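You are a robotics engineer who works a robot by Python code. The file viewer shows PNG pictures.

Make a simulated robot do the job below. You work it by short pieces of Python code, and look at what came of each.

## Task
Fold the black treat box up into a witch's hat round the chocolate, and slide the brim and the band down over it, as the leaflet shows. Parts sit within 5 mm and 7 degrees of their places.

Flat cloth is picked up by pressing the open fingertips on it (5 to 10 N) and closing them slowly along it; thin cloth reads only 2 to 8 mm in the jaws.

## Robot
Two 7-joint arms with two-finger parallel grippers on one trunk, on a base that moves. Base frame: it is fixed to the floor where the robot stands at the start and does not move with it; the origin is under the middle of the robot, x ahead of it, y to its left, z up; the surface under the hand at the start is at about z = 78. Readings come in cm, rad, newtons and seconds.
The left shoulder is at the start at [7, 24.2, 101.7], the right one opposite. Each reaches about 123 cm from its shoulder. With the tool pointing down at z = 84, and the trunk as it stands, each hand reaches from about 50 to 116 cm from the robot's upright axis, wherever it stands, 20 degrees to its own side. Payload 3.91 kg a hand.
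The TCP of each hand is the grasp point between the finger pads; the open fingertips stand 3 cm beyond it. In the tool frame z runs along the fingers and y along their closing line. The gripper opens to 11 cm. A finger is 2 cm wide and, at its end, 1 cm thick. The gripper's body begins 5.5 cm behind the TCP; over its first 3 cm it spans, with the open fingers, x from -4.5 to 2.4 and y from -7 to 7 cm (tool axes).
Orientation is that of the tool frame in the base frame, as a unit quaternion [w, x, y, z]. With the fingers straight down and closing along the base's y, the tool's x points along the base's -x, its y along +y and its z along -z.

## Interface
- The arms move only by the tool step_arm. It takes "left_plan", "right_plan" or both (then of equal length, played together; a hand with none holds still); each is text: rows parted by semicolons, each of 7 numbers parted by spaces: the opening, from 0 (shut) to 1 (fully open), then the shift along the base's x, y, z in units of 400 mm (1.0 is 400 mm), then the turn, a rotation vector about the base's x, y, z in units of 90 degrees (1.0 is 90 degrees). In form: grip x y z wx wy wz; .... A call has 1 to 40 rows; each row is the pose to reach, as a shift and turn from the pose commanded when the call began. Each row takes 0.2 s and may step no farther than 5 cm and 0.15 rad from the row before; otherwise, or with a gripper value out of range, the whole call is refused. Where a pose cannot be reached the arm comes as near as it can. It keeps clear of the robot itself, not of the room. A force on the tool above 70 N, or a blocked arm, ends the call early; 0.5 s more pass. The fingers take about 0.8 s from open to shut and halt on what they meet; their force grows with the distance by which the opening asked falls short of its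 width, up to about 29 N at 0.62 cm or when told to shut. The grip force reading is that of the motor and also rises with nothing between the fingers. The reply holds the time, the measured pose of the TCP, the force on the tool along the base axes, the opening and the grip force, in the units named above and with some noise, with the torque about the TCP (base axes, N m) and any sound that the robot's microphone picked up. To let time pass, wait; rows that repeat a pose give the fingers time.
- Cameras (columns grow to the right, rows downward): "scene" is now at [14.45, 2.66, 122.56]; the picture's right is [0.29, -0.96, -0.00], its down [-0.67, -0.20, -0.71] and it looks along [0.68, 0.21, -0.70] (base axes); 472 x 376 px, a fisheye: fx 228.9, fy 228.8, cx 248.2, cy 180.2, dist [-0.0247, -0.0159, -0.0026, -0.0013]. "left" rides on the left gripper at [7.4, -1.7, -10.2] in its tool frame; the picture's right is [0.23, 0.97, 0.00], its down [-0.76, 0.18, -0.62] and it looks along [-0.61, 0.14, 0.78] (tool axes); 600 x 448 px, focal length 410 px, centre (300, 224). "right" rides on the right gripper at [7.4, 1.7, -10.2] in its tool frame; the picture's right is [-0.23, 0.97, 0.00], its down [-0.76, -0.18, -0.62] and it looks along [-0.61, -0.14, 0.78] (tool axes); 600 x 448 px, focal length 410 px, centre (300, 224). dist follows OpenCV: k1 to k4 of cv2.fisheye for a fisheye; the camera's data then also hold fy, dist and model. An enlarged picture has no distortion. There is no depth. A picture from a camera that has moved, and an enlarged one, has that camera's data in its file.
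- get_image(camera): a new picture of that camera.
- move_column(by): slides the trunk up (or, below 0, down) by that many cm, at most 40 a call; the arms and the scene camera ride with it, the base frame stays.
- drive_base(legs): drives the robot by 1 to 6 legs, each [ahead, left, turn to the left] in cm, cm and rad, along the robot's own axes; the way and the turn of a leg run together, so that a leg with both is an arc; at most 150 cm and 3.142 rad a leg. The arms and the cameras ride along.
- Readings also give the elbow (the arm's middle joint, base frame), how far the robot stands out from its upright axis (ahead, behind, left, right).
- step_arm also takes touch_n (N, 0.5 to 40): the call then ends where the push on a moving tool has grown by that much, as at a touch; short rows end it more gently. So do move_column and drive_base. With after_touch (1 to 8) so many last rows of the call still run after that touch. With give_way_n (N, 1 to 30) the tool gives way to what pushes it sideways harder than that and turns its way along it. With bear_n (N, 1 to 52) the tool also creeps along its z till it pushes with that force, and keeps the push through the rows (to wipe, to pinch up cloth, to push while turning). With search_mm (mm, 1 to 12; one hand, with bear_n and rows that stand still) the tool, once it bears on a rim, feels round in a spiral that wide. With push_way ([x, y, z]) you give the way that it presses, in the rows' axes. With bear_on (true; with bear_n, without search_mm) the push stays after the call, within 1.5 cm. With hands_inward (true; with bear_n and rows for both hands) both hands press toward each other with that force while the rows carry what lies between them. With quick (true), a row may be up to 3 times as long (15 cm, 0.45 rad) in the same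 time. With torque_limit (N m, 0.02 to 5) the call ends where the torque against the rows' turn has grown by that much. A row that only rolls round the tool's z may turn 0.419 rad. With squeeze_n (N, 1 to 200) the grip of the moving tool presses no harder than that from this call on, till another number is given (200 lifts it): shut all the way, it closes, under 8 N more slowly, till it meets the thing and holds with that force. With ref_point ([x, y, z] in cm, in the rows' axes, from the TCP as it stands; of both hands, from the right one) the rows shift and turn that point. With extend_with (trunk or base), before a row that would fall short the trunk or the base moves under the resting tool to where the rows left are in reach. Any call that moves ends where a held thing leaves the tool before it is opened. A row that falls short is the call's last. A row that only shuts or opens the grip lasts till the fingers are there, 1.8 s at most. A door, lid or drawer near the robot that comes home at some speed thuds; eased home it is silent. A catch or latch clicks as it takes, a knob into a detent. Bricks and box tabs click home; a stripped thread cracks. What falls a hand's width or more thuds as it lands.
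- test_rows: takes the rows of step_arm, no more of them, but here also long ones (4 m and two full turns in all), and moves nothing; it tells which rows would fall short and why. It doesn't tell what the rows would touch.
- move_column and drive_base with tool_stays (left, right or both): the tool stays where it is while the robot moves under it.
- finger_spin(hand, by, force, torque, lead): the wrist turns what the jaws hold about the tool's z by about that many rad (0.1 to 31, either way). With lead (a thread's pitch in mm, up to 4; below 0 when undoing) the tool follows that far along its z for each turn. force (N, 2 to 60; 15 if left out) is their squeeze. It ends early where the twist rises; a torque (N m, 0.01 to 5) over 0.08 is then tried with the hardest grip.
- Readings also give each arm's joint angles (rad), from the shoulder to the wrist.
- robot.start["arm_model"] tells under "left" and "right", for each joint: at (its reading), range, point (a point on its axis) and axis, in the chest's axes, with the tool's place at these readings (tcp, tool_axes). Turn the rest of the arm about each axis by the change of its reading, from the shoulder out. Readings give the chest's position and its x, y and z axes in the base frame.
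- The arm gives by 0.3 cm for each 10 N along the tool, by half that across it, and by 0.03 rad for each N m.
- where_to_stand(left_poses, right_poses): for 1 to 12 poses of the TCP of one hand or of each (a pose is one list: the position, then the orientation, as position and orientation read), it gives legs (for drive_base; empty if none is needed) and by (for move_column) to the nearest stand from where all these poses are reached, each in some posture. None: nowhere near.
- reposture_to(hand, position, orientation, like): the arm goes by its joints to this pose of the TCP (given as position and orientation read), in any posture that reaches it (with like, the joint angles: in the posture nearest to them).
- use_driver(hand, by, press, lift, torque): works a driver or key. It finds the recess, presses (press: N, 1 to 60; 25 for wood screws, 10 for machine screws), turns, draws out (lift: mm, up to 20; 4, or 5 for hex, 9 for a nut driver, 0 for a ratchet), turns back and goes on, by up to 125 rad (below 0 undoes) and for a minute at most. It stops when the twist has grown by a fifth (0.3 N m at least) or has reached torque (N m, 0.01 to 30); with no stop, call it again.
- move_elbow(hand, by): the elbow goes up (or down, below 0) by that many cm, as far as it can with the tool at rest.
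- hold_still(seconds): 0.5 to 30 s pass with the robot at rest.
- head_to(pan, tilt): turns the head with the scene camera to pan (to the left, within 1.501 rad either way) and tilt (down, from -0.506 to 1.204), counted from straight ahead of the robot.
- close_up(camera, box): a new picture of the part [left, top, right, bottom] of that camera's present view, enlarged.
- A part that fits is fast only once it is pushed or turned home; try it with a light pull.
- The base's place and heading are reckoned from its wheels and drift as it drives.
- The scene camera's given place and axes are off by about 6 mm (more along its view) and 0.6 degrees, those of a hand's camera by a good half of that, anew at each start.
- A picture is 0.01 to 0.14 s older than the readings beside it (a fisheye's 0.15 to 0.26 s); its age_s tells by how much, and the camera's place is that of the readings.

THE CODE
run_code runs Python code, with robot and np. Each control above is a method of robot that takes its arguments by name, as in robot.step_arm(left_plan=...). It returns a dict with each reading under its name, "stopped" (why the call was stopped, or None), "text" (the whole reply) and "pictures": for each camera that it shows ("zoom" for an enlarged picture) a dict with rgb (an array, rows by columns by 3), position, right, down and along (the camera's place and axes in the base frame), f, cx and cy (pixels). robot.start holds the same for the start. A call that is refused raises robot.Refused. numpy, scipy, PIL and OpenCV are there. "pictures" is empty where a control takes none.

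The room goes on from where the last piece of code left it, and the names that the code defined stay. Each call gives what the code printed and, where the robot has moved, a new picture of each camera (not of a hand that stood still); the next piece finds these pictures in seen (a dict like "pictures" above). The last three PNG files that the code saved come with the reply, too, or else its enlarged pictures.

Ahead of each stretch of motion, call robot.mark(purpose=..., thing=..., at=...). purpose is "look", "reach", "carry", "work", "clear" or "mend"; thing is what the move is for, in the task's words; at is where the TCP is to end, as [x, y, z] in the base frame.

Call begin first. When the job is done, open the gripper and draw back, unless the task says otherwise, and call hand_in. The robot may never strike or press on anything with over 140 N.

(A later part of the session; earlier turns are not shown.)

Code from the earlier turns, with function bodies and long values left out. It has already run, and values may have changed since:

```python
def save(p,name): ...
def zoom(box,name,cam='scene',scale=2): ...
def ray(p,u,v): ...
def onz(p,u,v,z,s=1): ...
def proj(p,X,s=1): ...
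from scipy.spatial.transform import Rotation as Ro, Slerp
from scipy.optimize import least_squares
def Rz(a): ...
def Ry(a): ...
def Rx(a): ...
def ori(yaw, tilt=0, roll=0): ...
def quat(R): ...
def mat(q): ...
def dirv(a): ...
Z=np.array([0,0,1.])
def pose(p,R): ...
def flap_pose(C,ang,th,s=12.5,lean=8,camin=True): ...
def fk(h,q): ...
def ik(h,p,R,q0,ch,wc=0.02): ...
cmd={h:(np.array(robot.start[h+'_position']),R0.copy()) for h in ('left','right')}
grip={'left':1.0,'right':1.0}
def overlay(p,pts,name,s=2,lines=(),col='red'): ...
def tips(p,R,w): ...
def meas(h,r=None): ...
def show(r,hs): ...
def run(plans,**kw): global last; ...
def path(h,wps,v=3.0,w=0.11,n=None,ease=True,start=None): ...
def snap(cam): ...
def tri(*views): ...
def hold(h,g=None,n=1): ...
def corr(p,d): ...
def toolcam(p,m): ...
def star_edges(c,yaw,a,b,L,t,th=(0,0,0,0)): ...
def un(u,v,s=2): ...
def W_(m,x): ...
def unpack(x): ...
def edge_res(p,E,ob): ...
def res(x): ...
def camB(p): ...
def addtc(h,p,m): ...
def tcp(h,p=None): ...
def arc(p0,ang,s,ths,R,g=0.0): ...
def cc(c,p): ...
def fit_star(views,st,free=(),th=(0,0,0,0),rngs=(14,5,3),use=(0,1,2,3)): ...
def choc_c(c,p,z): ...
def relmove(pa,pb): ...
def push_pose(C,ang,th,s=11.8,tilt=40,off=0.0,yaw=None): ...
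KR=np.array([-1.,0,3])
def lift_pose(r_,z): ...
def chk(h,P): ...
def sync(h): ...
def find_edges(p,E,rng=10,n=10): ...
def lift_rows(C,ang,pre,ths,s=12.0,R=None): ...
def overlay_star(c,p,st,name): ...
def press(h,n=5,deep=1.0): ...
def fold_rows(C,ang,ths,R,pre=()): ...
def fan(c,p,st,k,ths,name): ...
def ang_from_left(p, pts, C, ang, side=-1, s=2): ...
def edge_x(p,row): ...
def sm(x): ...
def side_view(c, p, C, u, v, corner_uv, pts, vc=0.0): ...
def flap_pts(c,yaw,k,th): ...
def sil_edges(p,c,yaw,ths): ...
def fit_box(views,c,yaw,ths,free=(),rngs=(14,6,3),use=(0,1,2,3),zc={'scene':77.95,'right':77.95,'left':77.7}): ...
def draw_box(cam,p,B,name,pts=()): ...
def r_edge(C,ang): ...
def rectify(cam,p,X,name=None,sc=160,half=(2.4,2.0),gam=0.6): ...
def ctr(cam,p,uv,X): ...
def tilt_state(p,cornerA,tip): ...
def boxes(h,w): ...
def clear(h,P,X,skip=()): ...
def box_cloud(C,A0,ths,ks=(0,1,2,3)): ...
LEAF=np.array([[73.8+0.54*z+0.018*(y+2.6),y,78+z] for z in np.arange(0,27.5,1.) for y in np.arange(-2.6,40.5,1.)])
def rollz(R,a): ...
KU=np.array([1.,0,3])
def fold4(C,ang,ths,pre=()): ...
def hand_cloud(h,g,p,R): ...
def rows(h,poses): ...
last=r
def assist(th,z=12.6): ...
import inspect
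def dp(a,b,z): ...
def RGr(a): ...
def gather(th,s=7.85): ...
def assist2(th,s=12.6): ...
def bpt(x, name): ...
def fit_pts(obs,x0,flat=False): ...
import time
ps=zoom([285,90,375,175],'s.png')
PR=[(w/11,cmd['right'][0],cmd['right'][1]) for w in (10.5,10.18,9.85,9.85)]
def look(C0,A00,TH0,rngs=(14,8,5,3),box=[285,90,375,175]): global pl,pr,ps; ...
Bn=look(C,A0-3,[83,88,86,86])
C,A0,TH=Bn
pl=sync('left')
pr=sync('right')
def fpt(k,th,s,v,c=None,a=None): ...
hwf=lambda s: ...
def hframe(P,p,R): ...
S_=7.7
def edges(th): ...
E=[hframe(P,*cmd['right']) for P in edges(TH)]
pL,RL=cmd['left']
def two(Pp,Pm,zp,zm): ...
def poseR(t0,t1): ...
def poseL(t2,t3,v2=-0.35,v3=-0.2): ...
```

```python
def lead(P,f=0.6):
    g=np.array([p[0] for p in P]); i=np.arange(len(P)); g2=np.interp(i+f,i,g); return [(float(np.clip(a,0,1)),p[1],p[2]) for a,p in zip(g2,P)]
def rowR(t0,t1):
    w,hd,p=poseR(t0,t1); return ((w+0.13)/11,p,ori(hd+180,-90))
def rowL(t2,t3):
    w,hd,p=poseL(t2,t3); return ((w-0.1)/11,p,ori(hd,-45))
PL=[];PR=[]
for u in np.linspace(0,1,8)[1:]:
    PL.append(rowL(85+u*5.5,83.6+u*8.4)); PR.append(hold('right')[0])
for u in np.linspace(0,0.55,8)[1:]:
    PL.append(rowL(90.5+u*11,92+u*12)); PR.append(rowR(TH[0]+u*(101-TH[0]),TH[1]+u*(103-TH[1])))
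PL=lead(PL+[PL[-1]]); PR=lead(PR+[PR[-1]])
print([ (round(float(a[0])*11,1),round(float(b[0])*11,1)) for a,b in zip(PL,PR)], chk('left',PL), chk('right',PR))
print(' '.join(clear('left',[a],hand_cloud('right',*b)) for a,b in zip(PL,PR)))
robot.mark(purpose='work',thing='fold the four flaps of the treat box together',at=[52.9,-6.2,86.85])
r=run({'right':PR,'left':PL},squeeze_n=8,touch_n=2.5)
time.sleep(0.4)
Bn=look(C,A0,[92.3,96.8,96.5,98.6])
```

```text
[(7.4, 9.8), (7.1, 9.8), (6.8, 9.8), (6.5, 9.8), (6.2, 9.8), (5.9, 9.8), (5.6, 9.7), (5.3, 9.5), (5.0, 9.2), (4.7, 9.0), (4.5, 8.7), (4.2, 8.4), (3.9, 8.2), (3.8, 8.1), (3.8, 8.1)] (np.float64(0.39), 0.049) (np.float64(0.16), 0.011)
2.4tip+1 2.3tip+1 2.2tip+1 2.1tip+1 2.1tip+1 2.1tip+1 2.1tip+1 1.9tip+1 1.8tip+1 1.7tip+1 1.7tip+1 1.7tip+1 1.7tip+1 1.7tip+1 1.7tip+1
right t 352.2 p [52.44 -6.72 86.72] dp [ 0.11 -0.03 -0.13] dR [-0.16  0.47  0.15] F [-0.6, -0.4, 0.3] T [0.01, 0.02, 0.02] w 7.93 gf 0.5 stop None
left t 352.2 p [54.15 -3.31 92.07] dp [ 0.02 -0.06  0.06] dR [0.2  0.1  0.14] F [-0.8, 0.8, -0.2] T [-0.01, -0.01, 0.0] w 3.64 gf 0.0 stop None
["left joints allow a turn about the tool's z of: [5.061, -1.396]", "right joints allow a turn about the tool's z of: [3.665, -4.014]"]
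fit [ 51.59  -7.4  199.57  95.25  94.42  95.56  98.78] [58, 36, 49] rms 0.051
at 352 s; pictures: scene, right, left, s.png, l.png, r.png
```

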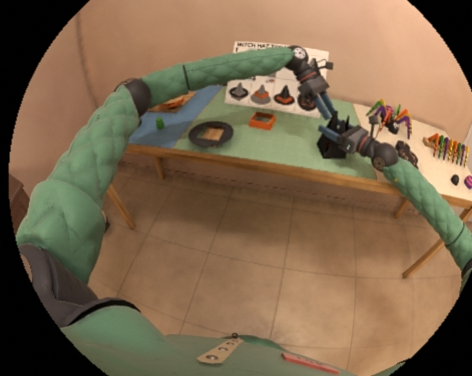

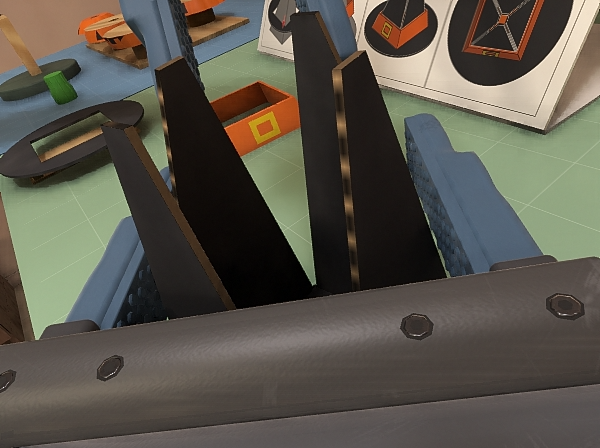

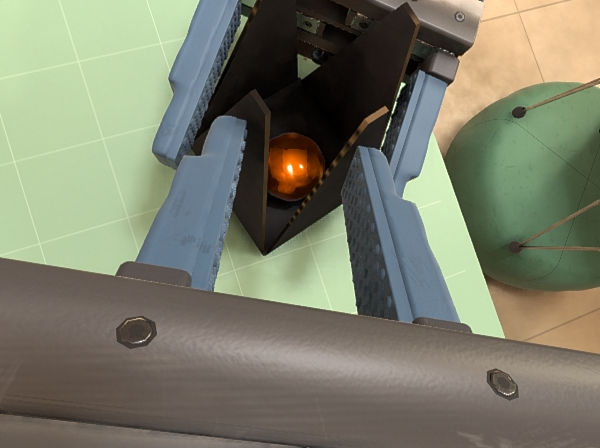

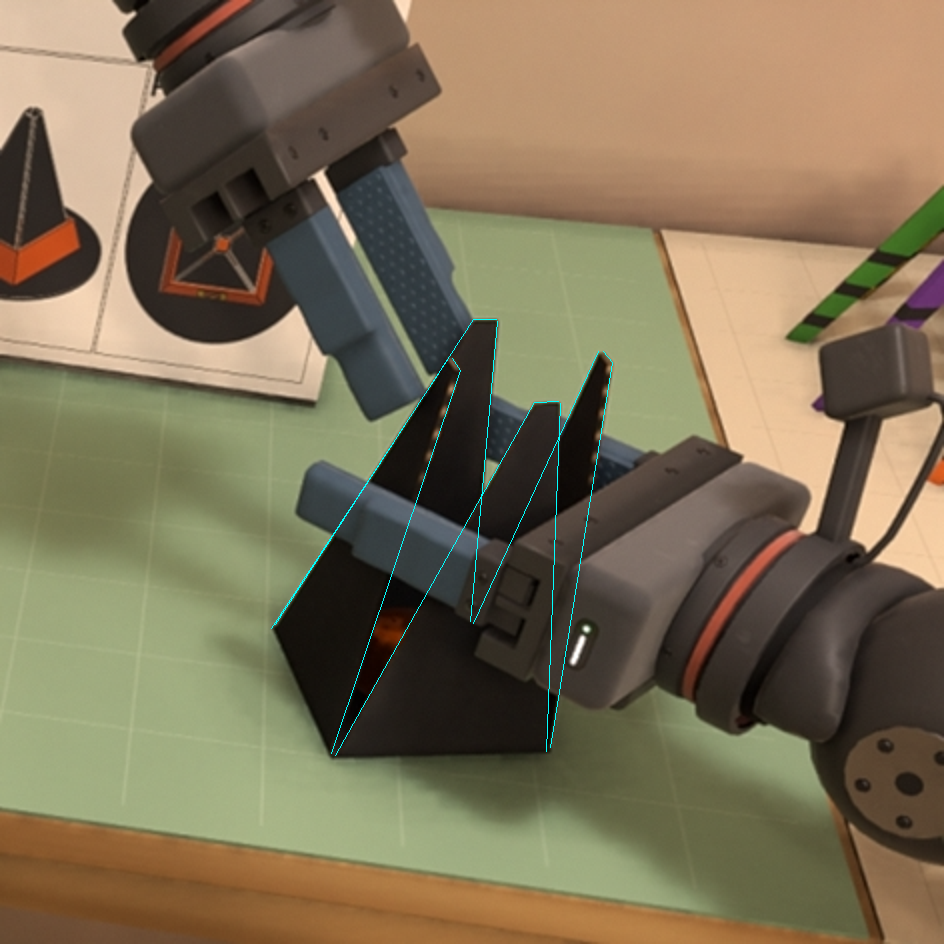

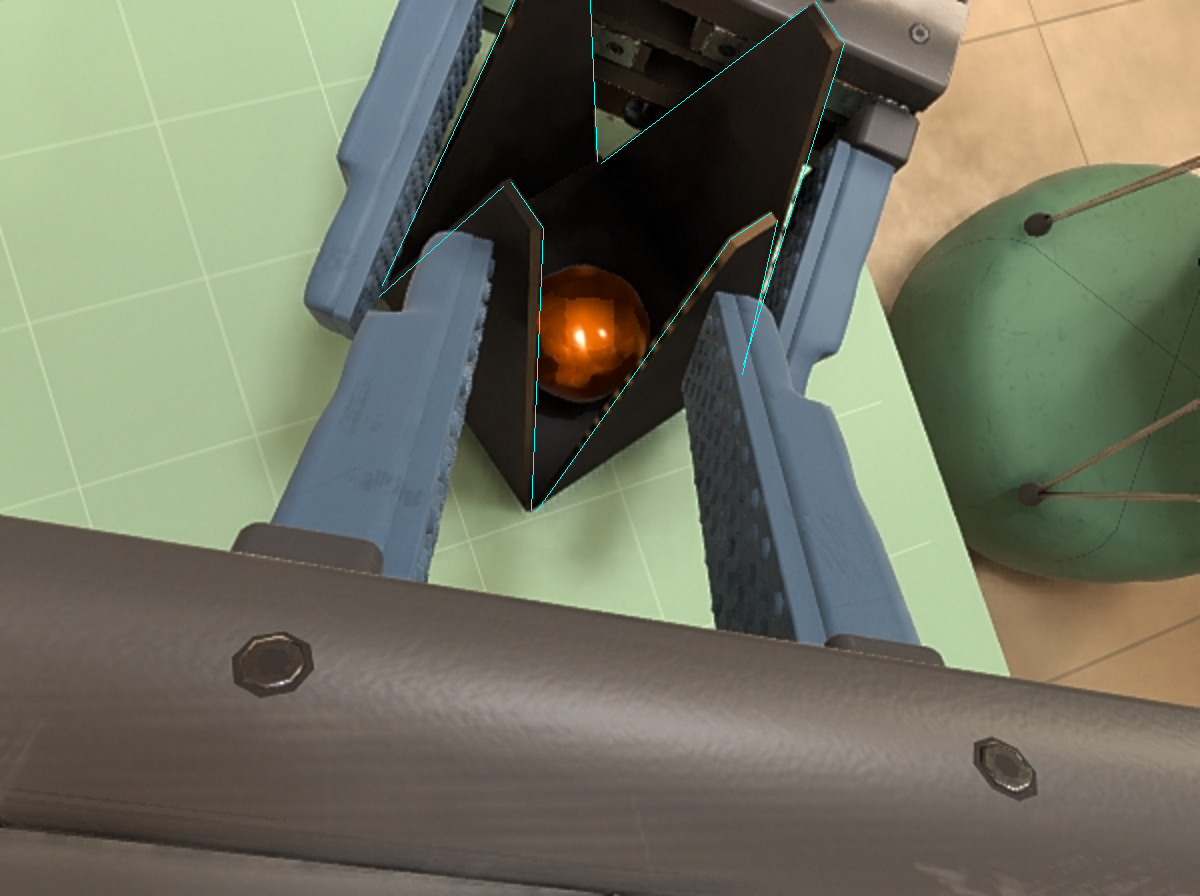

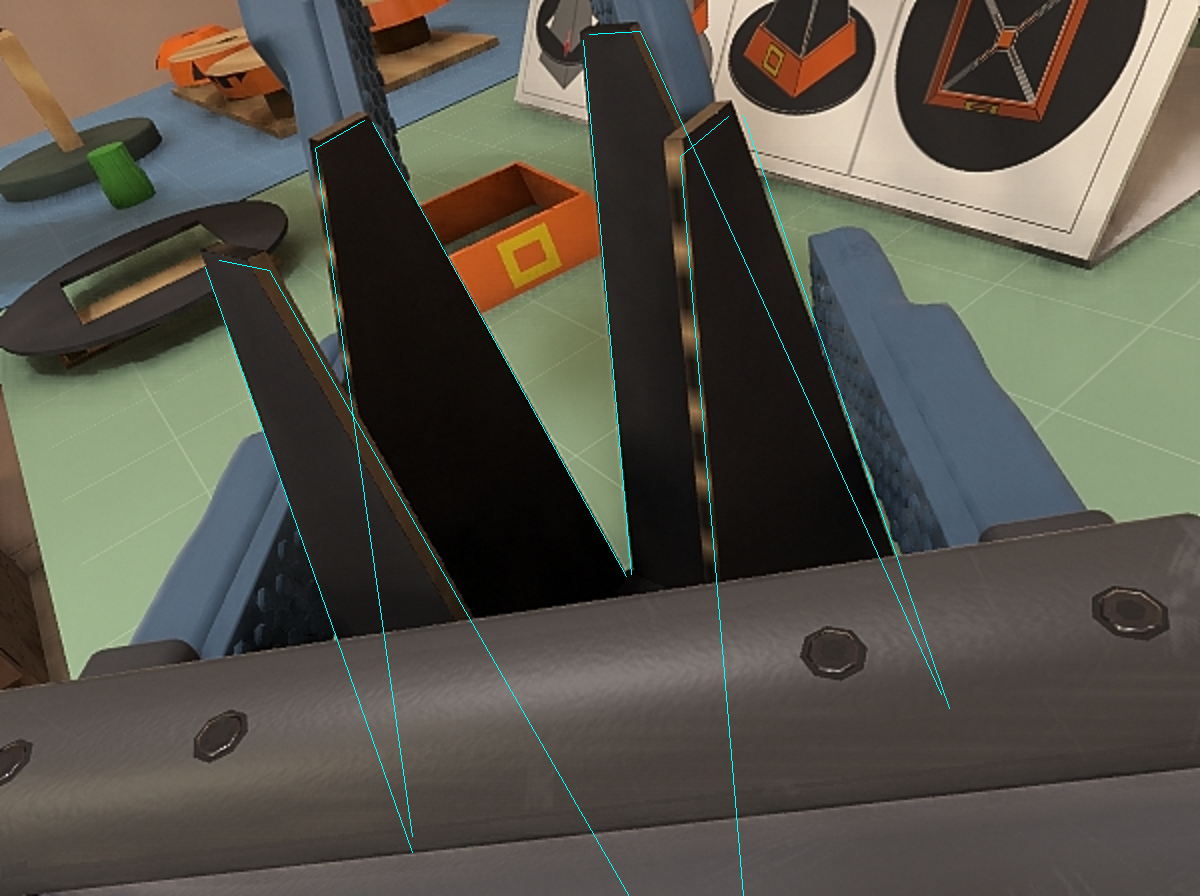

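```python
C,A0,TH=Bn
pl=sync('left'); pr=sync('right')
E=[hframe(P,*cmd['right']) for P in edges(TH)]; print('edges in right frame',E)
pL,RL=cmd['left']; V={}
for s,k in ((1,3),(-1,2)):
    q=pL+RL@np.array([1,s*3.64/2,3])-C; V[k]=q@dirv(A0+90*k+90); print(k,'r',q@dirv(A0+90*k),'v',V[k],'z',q[2],'flap r',4.325+12.6*np.cos(np.radians(TH[k])))
TE=[103,103,103,104]
def both(u):
    t=[a+u*(b-a) for a,b in zip(TH,TE)]
    w,hd,p=poseR(t[0],t[1]); w2,hd2,p2=poseL(t[2],t[3],V[2],V[3]); return (w,hd,p),(w2,hd2,p2),t
a0,b0,_=both(0); print(a0,b0)
PL=[];PR=[]
for u in np.linspace(0,1,8)[1:]:
    a,b,t=both(u)
    PR.append((grip['right']+(a[0]-a0[0])/11,cmd['right'][0]+a[2]-a0[2],Ro.from_euler('z',a[1]-a0[1],degrees=True).as_matrix()@cmd['right'][1]))
    PL.append((grip['left']+(b[0]-b0[0])/11,cmd['left'][0]+b[2]-b0[2],Ro.from_euler('z',b[1]-b0[1],degrees=True).as_matrix()@cmd['left'][1]))
print(a,b,[np.round(hframe(P,*PR[-1][1:]),2) for P in edges(t)+[fpt(0,t[0],6.3,hwf(6.3)),fpt(1,t[1],6.3,-hwf(6.3)),C]])
print(' '.join(clear('left',[a],hand_cloud('right',*b)) for a,b in zip(PL,PR)))
```

```text
left tcp [54.15 -3.24 92.05] was [54.13 -3.25 92.01] dR [ 0.15  0.04 -0.04]
right tcp [52.39 -6.66 86.77] was [52.33 -6.69 86.85] dR [-0.26  0.56  0.12]
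edges in right frame [array([-2.75,  4.06]), array([-1.62, -3.97]), array([ 0.59, -3.53]), array([-0.86,  4.02])]
3 r 2.3143098415113803 v -0.5332302701654881 z 12.551098628723508 flap r 2.402556825831107
2 r 3.1369983206873404 v -0.2293080423464976 z 12.551098628723508 flap r 3.104501490274129
(np.float64(8.037729954459138), np.float64(55.95358738092215), array([52.35, -6.64, 86.77])) (np.float64(3.6873893943081613), np.float64(63.881655387311284), array([54.18, -3.23, 92.02]))
(np.float64(6.484138841246529), np.float64(54.6145520173717), array([52.69, -5.96, 86.77])) (np.float64(1.7979620808795194), np.float64(52.09748309897452), array([54.1 , -4.33, 91.77])) [array([-2.75,  3.29]), array([-1.62, -3.2 ]), array([-0.88, -3.07]), array([-2.1 ,  3.31]), array([-5.59, -0.21]), array([-5.48, -0.87]), array([-1.82,  0.11])]
1.7tip+1 1.8tip+1 1.8tip+1 1.8tip+1 1.8tip+1 1.8tip-1 1.6tip-1
at 352 s; pictures: none, as the robot has not moved
```

```python
PL=[];PR=[]
for u in np.linspace(0,1,8)[1:]:
    a,_,t=both(u); b=poseL(t[2],t[3],V[2]*(1-.3*u),V[3]*(1-.5*u))
    PR.append((grip['right']+(a[0]-a0[0])/11,cmd['right'][0]+a[2]-a0[2],cmd['right'][1]))
    PL.append((grip['left']+(b[0]-b0[0])/11,cmd['left'][0]+b[2]-b0[2],Ro.from_euler('z',b[1]-b0[1],degrees=True).as_matrix()@cmd['left'][1]))
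print(b)
PL=lead(PL+[PL[-1]]); PR=lead(PR+[PR[-1]])
r=run({'right':PR,'left':PL},squeeze_n=6,touch_n=2.5)
time.sleep(0.4)
Bn=look(C,A0,TE,rngs=(8,5,3))
```

```text
(np.float64(1.9014180203906634), np.float64(60.01105083191432), array([53.64, -4.13, 91.77]))
right t 354.2 p [52.62 -6.01 86.79] dp [-0.11 -0.03  0.02] dR [-0.01  0.54  0.15] F [-0.4, -1.1, -0.8] T [0.02, 0.01, 0.03] w 6.35 gf 0.3 stop None
left t 354.2 p [53.67 -4.06 91.88] dp [0.06 0.08 0.08] dR [ 0.35 -0.2   0.13] F [0.0, 0.6, -0.1] T [0.02, -0.01, -0.04] w 2.06 gf 0.1 stop None
["left joints allow a turn about the tool's z of: [5.061, -1.396]", "right joints allow a turn about the tool's z of: [3.665, -4.014]"]
fit [ 51.78  -7.25 197.39 102.31 103.46 103.67 103.66] [44, 34, 21] rms 0.07
at 354 s; pictures: scene, right, left, s.png, l.png, r.png
```

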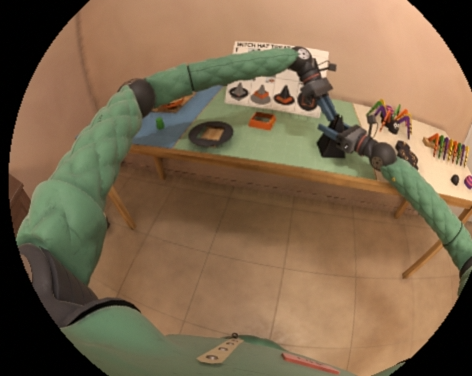

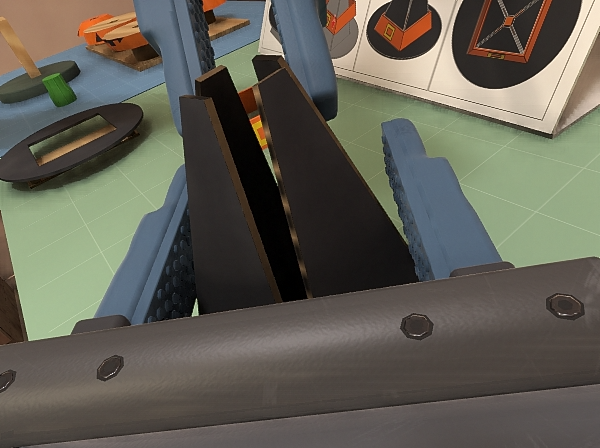

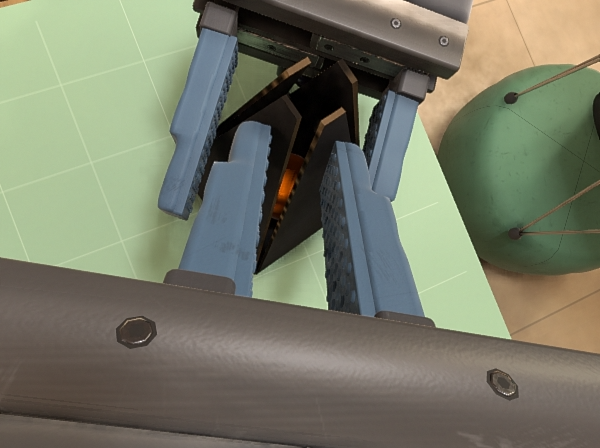

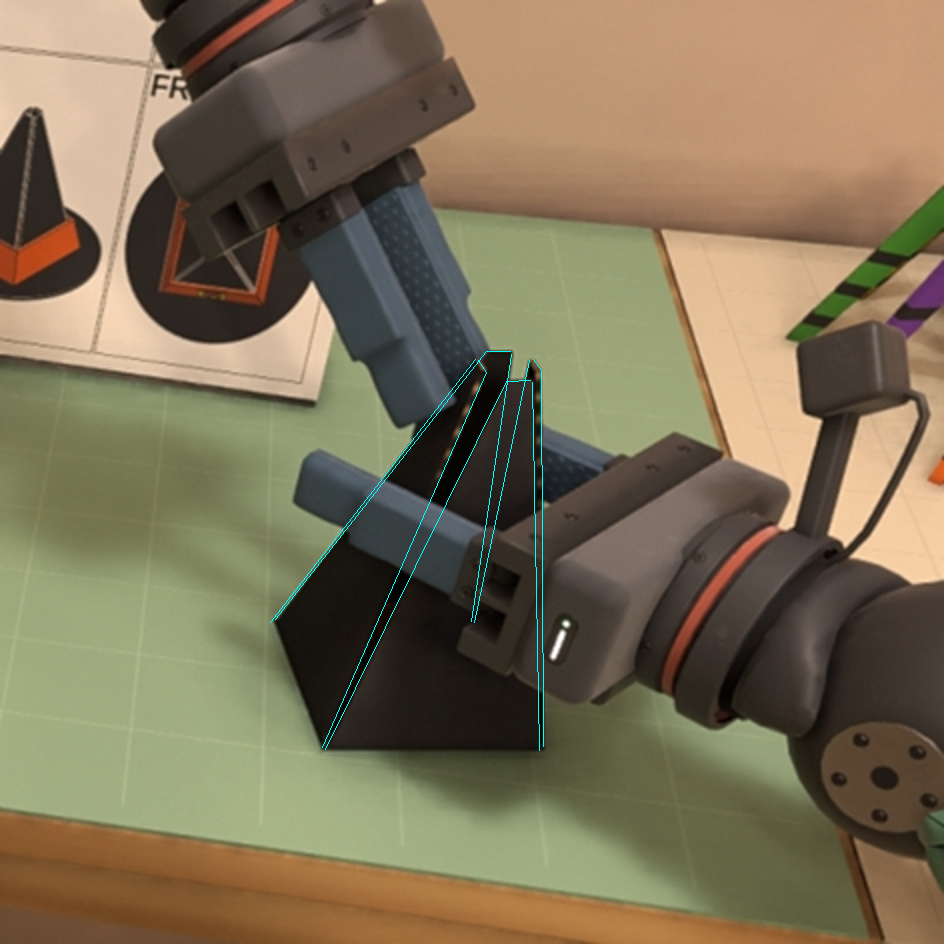

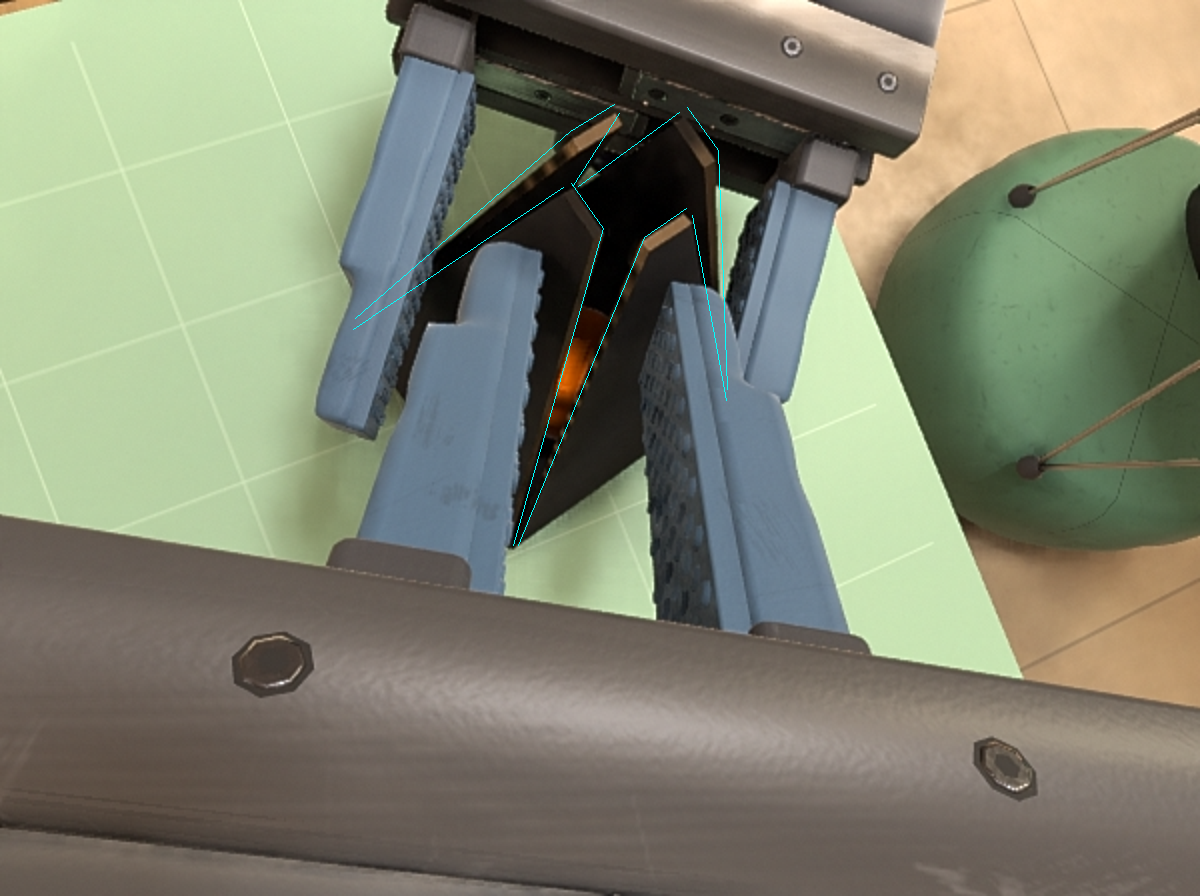

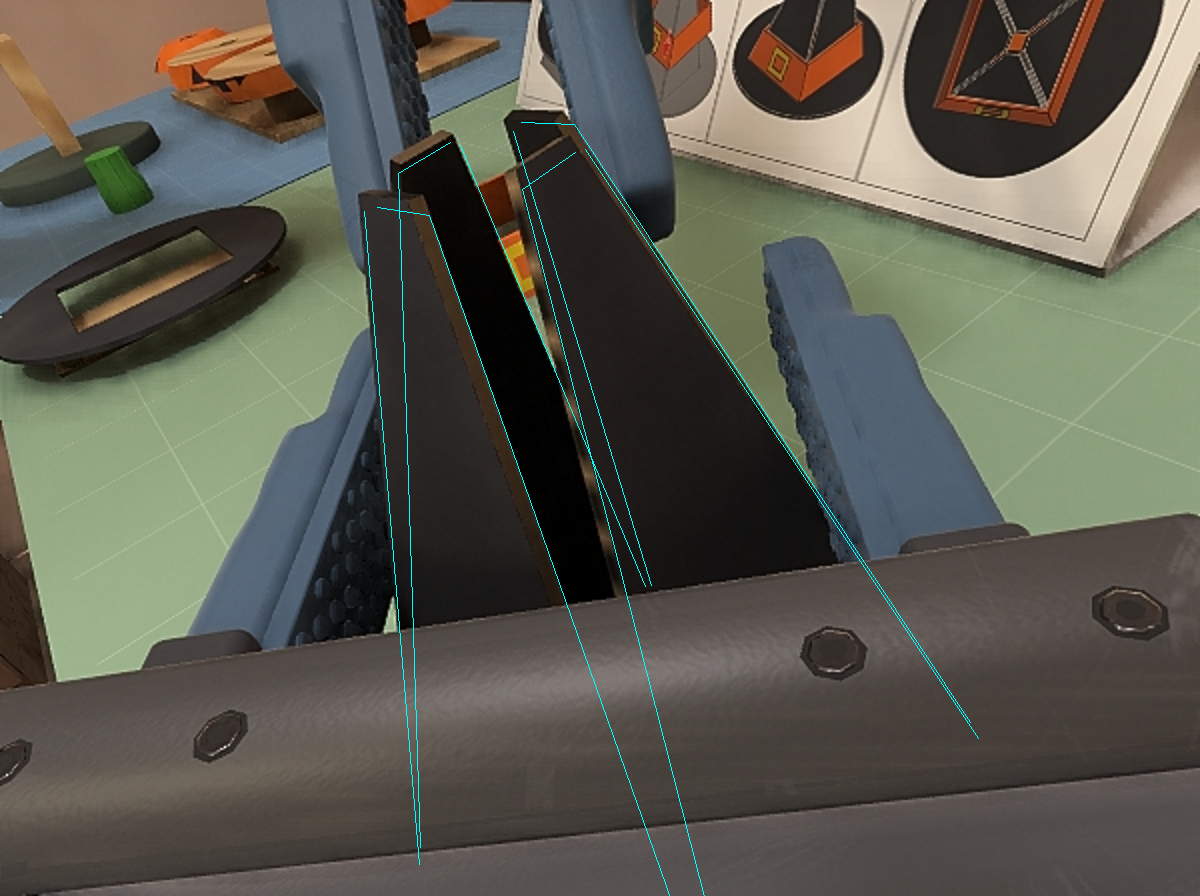

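```python
C,A0,TH=Bn
D1=dirv(A0-135); D2=dirv(A0-45)
BC=np.array([46.9,34.2,79.85]); BY=4.0
p0,R0=cmd['left']
pre=BC+6.07*dirv(BY+90)+6.3*Z
PL=path('left',[(0.22,p0+0.7*D1+0.1*Z,R0)],n=3,ease=False)
PL+=path('left',[(0.3,p0+3.5*D1+2.0*Z,R0),(0.45,[53,16,96],ori(35,-24)),(0.6,pre+np.array([0.8,-5,2.0]),ori(7,-2)),(0.6,pre,ori(BY,0))],v=2.8,w=0.09,start=PL[-1])
print(len(PL),chk('left',PL)); print(clear('left',PL,LEAF)); print(clear('left',PL,box_cloud(C,A0,TH))); print(clear('left',PL,hand_cloud('right',grip['right'],*cmd['right'])))
t=robot.test_rows(left_plan=rows('left',PL))['text']; print(t)
if t.startswith('every'):
    robot.mark(purpose='reach',thing='the brim',at=list(map(float,pre-3.8*Z)))
    r=run({'left':PL},squeeze_n=20)
    time.sleep(0.3)
    ps=zoom([285,90,375,175],'s.png'); pb=zoom([170,95,245,160],'b.png'); pl=sync('left')
    overlay(pl,[],'l.png')
```

```text
25 (np.float64(2.86), 0.085)
16.6wrist 16.5wrist 16.4wrist 16.3wrist 16.2wrist 16.5wrist 17.0wrist 17.6wrist 18.2rail 18.6rail 19.1rail 19.7rail 20.3rail 20.9rail 21.0rail 21.2rail 21.3rail 21.5rail 21.7rail 21.8rail 22.0rail 22.1rail 22.1rail 22.1rail 22.1rail
0.1tip+1 0.3tip+1 0.5tip+1 1.2tip+1 3.1tip+1 4.8tip-1 6.5tip-1 8.3tip-1 10.0tip-1 11.8tip-1 13.7tip-1 15.6tip-1 17.6tip-1 19.6tip-1 21.4tip-1 23.2tip-1 24.9tip-1 26.7tip-1 28.5tip-1 30.4tip-1 32.3tip-1 34.2tip-1 36.3tip-1 37.9tip-1 38.7tip-1
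1.5tip+1 1.5tip+1 1.5tip+1 2.0tip+1 3.1tip+1 4.2tip+1 5.4tip+1 6.8tip+1 8.2tip+1 9.8tip+1 11.4tip+1 13.0tip-1 14.7tip+1 16.5tip+1 18.1tip-1 19.8tip-1 21.6tip-1 23.5tip-1 25.5tip-1 27.6tip-1 29.8tip-1 32.1tip-1 34.4tip-1 36.2tip-1 37.1tip-1
every row is in reach
left t 360.4 p [46.42 40.49 86.17] dp [-0.06  0.23  0.02] dR [ 0.04 -0.01 -0.13] F [0.2, -0.1, 0.6] T [-0.03, -0.02, 0.02] w 6.72 gf 0.1 stop None
["left joints allow a turn about the tool's z of: [4.712, -1.396]"]
left tcp [46.44 40.47 86.12] was [46.48 40.26 86.15] dR [-0.05 -0.03 -0.03]
at 360 s; pictures: scene, right, left, s.png, b.png, l.png
```

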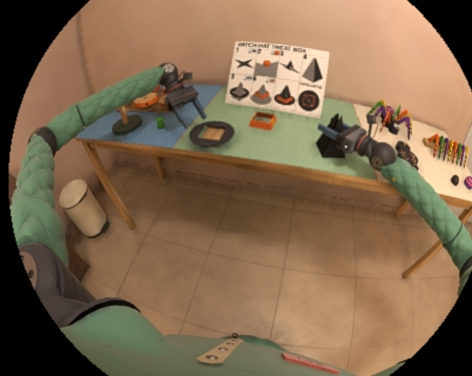

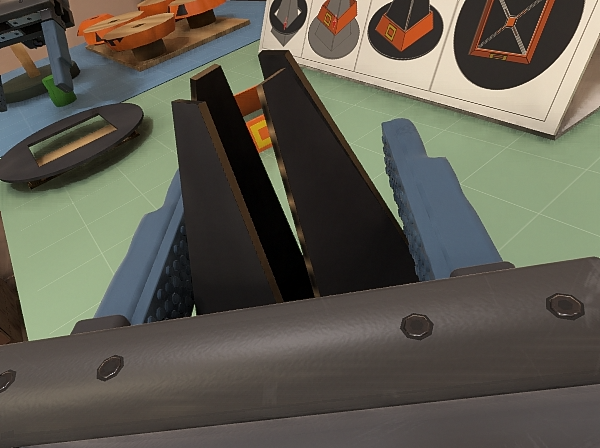

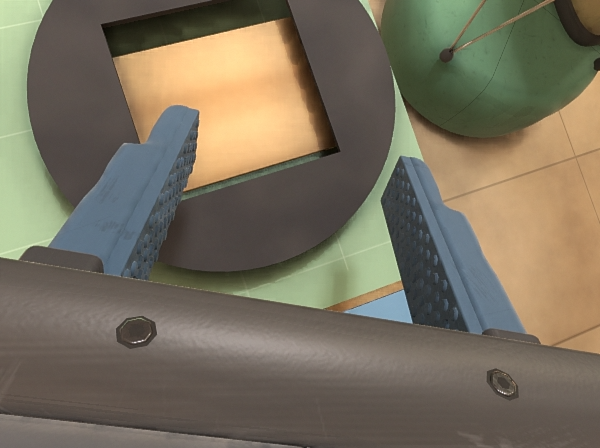

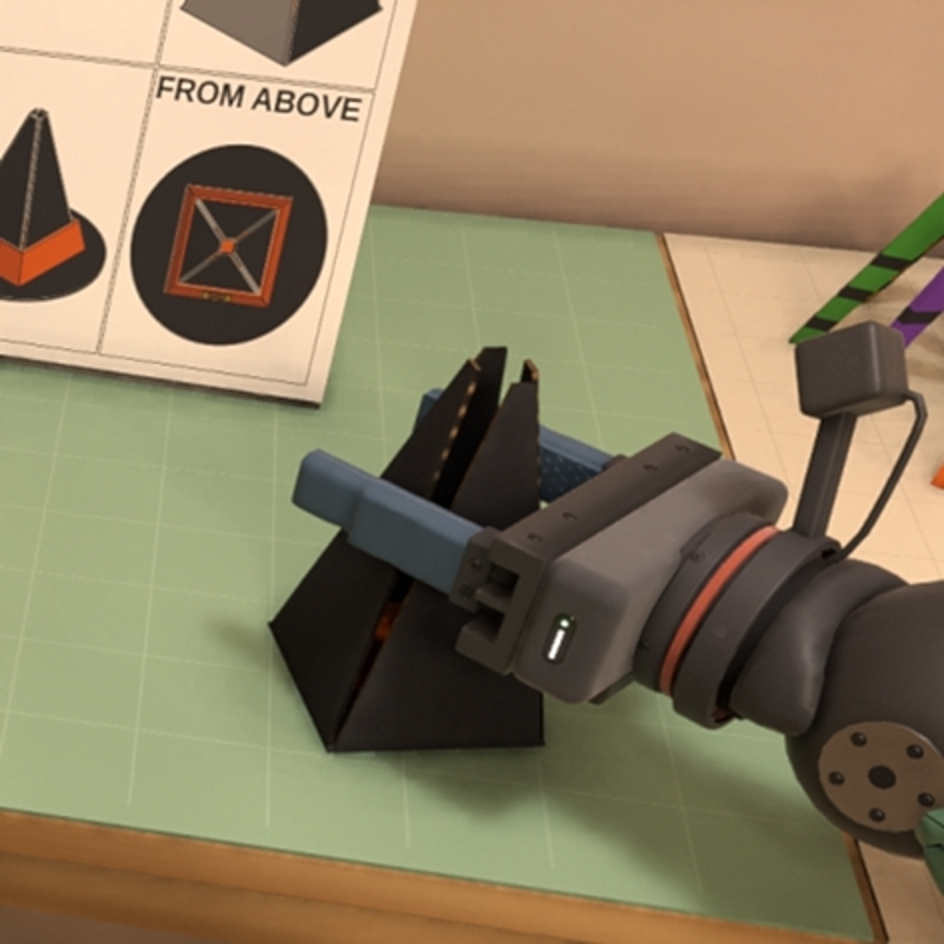

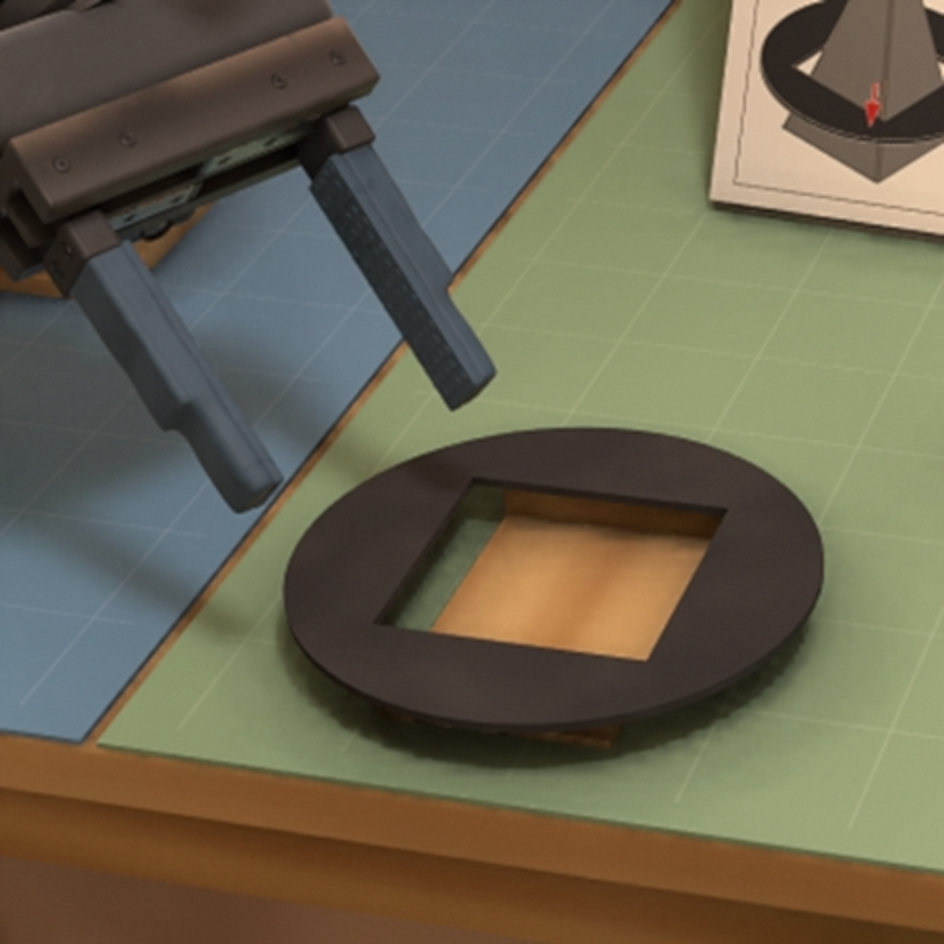

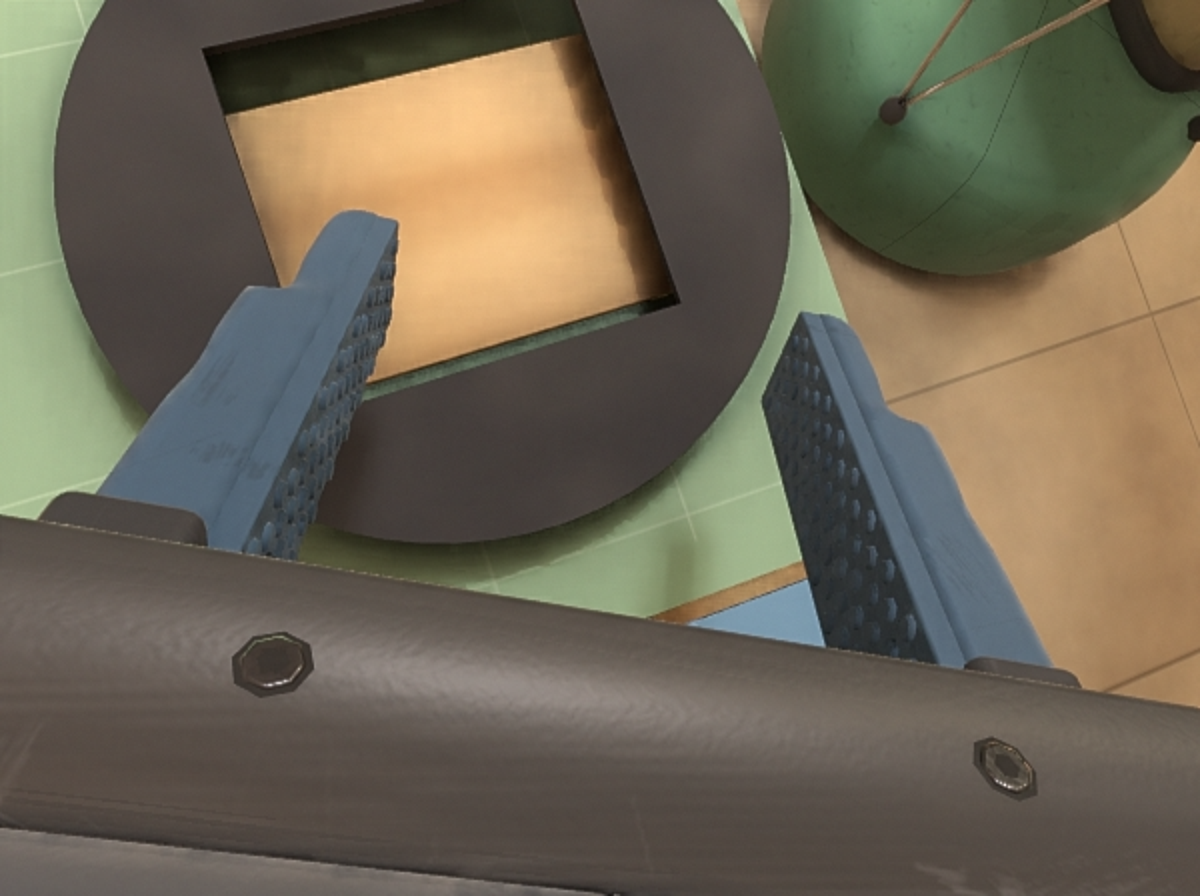

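```python
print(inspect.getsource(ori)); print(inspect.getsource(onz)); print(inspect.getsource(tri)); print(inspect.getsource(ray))
R0=np.diag([-1.,1,-1])
print(cmd['left'], ori(64,-45), ori(0,0))
print(last['text'])
import types
names=set()
for n,f in list(globals().items()):
    if isinstance(f,types.FunctionType) and f.__globals__ is globals():
        def walk(co):
            names.update(co.co_names)
            for c in co.co_consts:
                if isinstance(c,types.CodeType): walk(c)
        walk(f.__code__)
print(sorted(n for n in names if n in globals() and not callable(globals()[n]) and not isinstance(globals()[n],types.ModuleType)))
```

```text
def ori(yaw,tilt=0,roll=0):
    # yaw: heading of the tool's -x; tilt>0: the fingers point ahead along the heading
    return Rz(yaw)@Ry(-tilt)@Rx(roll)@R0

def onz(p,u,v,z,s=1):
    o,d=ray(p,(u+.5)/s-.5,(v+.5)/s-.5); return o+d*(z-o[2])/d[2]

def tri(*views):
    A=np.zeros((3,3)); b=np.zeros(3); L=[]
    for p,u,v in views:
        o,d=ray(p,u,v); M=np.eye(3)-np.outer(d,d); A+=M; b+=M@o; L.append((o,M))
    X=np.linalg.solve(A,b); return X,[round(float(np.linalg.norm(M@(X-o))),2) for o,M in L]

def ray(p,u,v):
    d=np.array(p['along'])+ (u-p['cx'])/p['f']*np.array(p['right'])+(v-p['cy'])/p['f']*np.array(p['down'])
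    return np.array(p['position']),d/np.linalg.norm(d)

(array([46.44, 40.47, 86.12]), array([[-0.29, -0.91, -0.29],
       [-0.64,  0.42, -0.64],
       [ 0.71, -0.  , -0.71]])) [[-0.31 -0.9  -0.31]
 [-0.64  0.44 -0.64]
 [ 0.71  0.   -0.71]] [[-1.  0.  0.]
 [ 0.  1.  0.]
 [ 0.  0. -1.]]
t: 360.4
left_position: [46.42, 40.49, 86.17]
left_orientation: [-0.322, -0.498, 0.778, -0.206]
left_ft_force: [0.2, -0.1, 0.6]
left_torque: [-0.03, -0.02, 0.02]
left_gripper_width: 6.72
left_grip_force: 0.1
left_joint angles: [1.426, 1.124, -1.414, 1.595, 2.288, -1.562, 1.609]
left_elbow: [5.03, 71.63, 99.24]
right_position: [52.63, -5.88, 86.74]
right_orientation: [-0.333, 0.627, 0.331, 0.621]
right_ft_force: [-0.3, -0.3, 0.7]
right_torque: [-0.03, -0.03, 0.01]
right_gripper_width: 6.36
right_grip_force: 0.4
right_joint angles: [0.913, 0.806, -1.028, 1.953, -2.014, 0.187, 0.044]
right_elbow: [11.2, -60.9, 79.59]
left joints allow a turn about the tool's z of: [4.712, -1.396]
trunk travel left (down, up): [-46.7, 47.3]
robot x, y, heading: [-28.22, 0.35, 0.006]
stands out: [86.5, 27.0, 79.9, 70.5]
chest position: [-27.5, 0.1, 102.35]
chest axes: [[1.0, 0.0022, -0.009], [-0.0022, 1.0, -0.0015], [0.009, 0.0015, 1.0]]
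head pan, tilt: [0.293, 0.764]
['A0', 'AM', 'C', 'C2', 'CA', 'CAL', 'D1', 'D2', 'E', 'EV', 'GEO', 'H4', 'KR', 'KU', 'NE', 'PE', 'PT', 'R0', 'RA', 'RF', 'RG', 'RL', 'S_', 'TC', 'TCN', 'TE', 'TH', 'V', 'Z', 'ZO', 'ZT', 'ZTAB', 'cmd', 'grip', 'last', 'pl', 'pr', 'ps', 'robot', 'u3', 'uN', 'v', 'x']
at 360 s; pictures: none, as the robot has not moved
```

```python
ql=cc('left',pl); qs=cc('scene',pb)
h=lambda u,v:((u+.5)/2-.5,(v+.5)/2-.5)
print(tri((ql,*h(202,49)),(qs,*h(729,509))), tri((ql,*h(681,303)),(qs,*h(372,624))))
for z in (79.5,79.85):
    print(z,'left',[onz(ql,*uv,z,2) for uv in [(202,49),(440,0),(577,0),(681,303),(365,401),(277,285)]])
    print(z,'scene',[onz(qs,*uv,z,2) for uv in [(471,479),(729,509),(648,660),(372,624)]])
    P=np.array([onz(ql,*uv,z,2) for uv in [(91,0),(54,170),(85,320),(148,414),(450,543),(600,512),(700,440),(790,215),(760,68),(717,0)]])[:,:2]
    s=least_squares(lambda x:np.linalg.norm(P-x[:2],axis=1)-x[2],[47,34,8]); print('circle',s.x,s.fun.round(2))
def line2(pa,a1,a2,pb_,b):
    o,d1=ray(pa,*h(*a1)); _,d2=ray(pa,*h(*a2)); n=np.cross(d1,d2); o2,d=ray(pb_,*h(*b)); return o2+d*((o-o2)@n)/(d@n)
print('plate edge',line2(ql,(368,383),(660,295),qs,(505,515)),line2(ql,(368,383),(660,295),qs,(432,630)),'rail top',line2(ql,(368,383),(660,295),qs,(503,488)))
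print('hole edge',line2(ql,(365,401),(681,303),qs,(471,479)),line2(ql,(365,401),(681,303),qs,(372,624)))
print('mat edge',line2(ql,(650,618),(803,563),qs,(98,745)),line2(ql,(650,618),(803,563),qs,(680,0)))
```

```text
(array([51.4 , 30.14, 79.86]), [0.1, 0.1]) (array([42.53, 37.82, 79.79]), [0.11, 0.11])
79.5 left [array([51.53, 29.8 , 79.5 ]), array([46.16, 29.48, 79.5 ]), array([42.98, 29.98, 79.5 ]), array([42.49, 37.66, 79.5 ]), array([49.99, 38.23, 79.5 ]), array([51.19, 35.32, 79.5 ])]
79.5 scene [array([51.04, 38.77, 79.5 ]), array([51.8, 30.4, 79.5]), array([43.55, 29.75, 79.5 ]), array([42.85, 38.15, 79.5 ])]
circle [47.05 33.7   8.23] [ 0.17 -0.08 -0.06 -0.05 -0.01  0.08  0.06 -0.04 -0.   -0.06]
79.85 left [array([51.48, 30.03, 79.85]), array([46.21, 29.72, 79.85]), array([43.08, 30.2 , 79.85]), array([42.61, 37.74, 79.85]), array([49.96, 38.3 , 79.85]), array([51.14, 35.45, 79.85])]
79.85 scene [array([50.52, 38.48, 79.85]), array([51.28, 30.17, 79.85]), array([43.09, 29.53, 79.85]), array([42.4 , 37.86, 79.85])]
circle [47.08 33.85  8.07] [ 0.17 -0.08 -0.06 -0.05 -0.01  0.08  0.05 -0.04 -0.   -0.06]
plate edge [50.97 37.72 78.44] [44.61 37.24 78.33] rail top [51.41 37.89 79.12]
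hole edge [50.29 38.35 80.  ] [42.2  37.74 80.  ]
mat edge [37.19 44.31 77.8 ] [89.35 46.91 79.  ]
at 360 s; pictures: none, as the robot has not moved
```

```python
BC=np.array([46.93,34.02,80.05]); BY=4.3
RB=ori(BY+90,-45); M=BC+6.1*dirv(BY); M[2]=78.98; pB=M-RB@KR
PL=path('left',[(0.6,pB+np.array([-1.0,0.6,3.2]),ori(BY+86,-45)),(0.58,pB+1.5*Z,RB),(0.55,pB,RB)],v=1.3,w=0.08)
print(len(PL),chk('left',PL),pB); t=robot.test_rows(left_plan=rows('left',PL))['text']; print(t)
if t.startswith('every'):
    robot.mark(purpose='reach',thing='the brim',at=list(map(float,pB)))
    r=run({'left':PL}); print(r['left_elbow'])
    time.sleep(0.3)
    pb=zoom([175,95,245,155],'b.png'); pl=sync('left')
    overlay(pl,[],'l.png')
```

```text
11 (np.float64(1.27), 0.071) [52.91 35.89 81.81]
every row is in reach
left t 363.0 p [52.77 35.81 81.73] dp [-0.14 -0.08 -0.08] dR [ 0.08 -0.31  0.04] F [-0.8, 0.5, -0.4] T [-0.01, 0.01, 0.0] w 6.11 gf 0.1 stop None
["left joints allow a turn about the tool's z of: [5.061, -1.047]"]
[5.9, 71.11, 98.08]
left tcp [52.82 35.79 81.71] was [52.91 35.89 81.81] dR [ 0.15 -0.13  0.18]
at 363 s; pictures: scene, left, b.png, l.png
```

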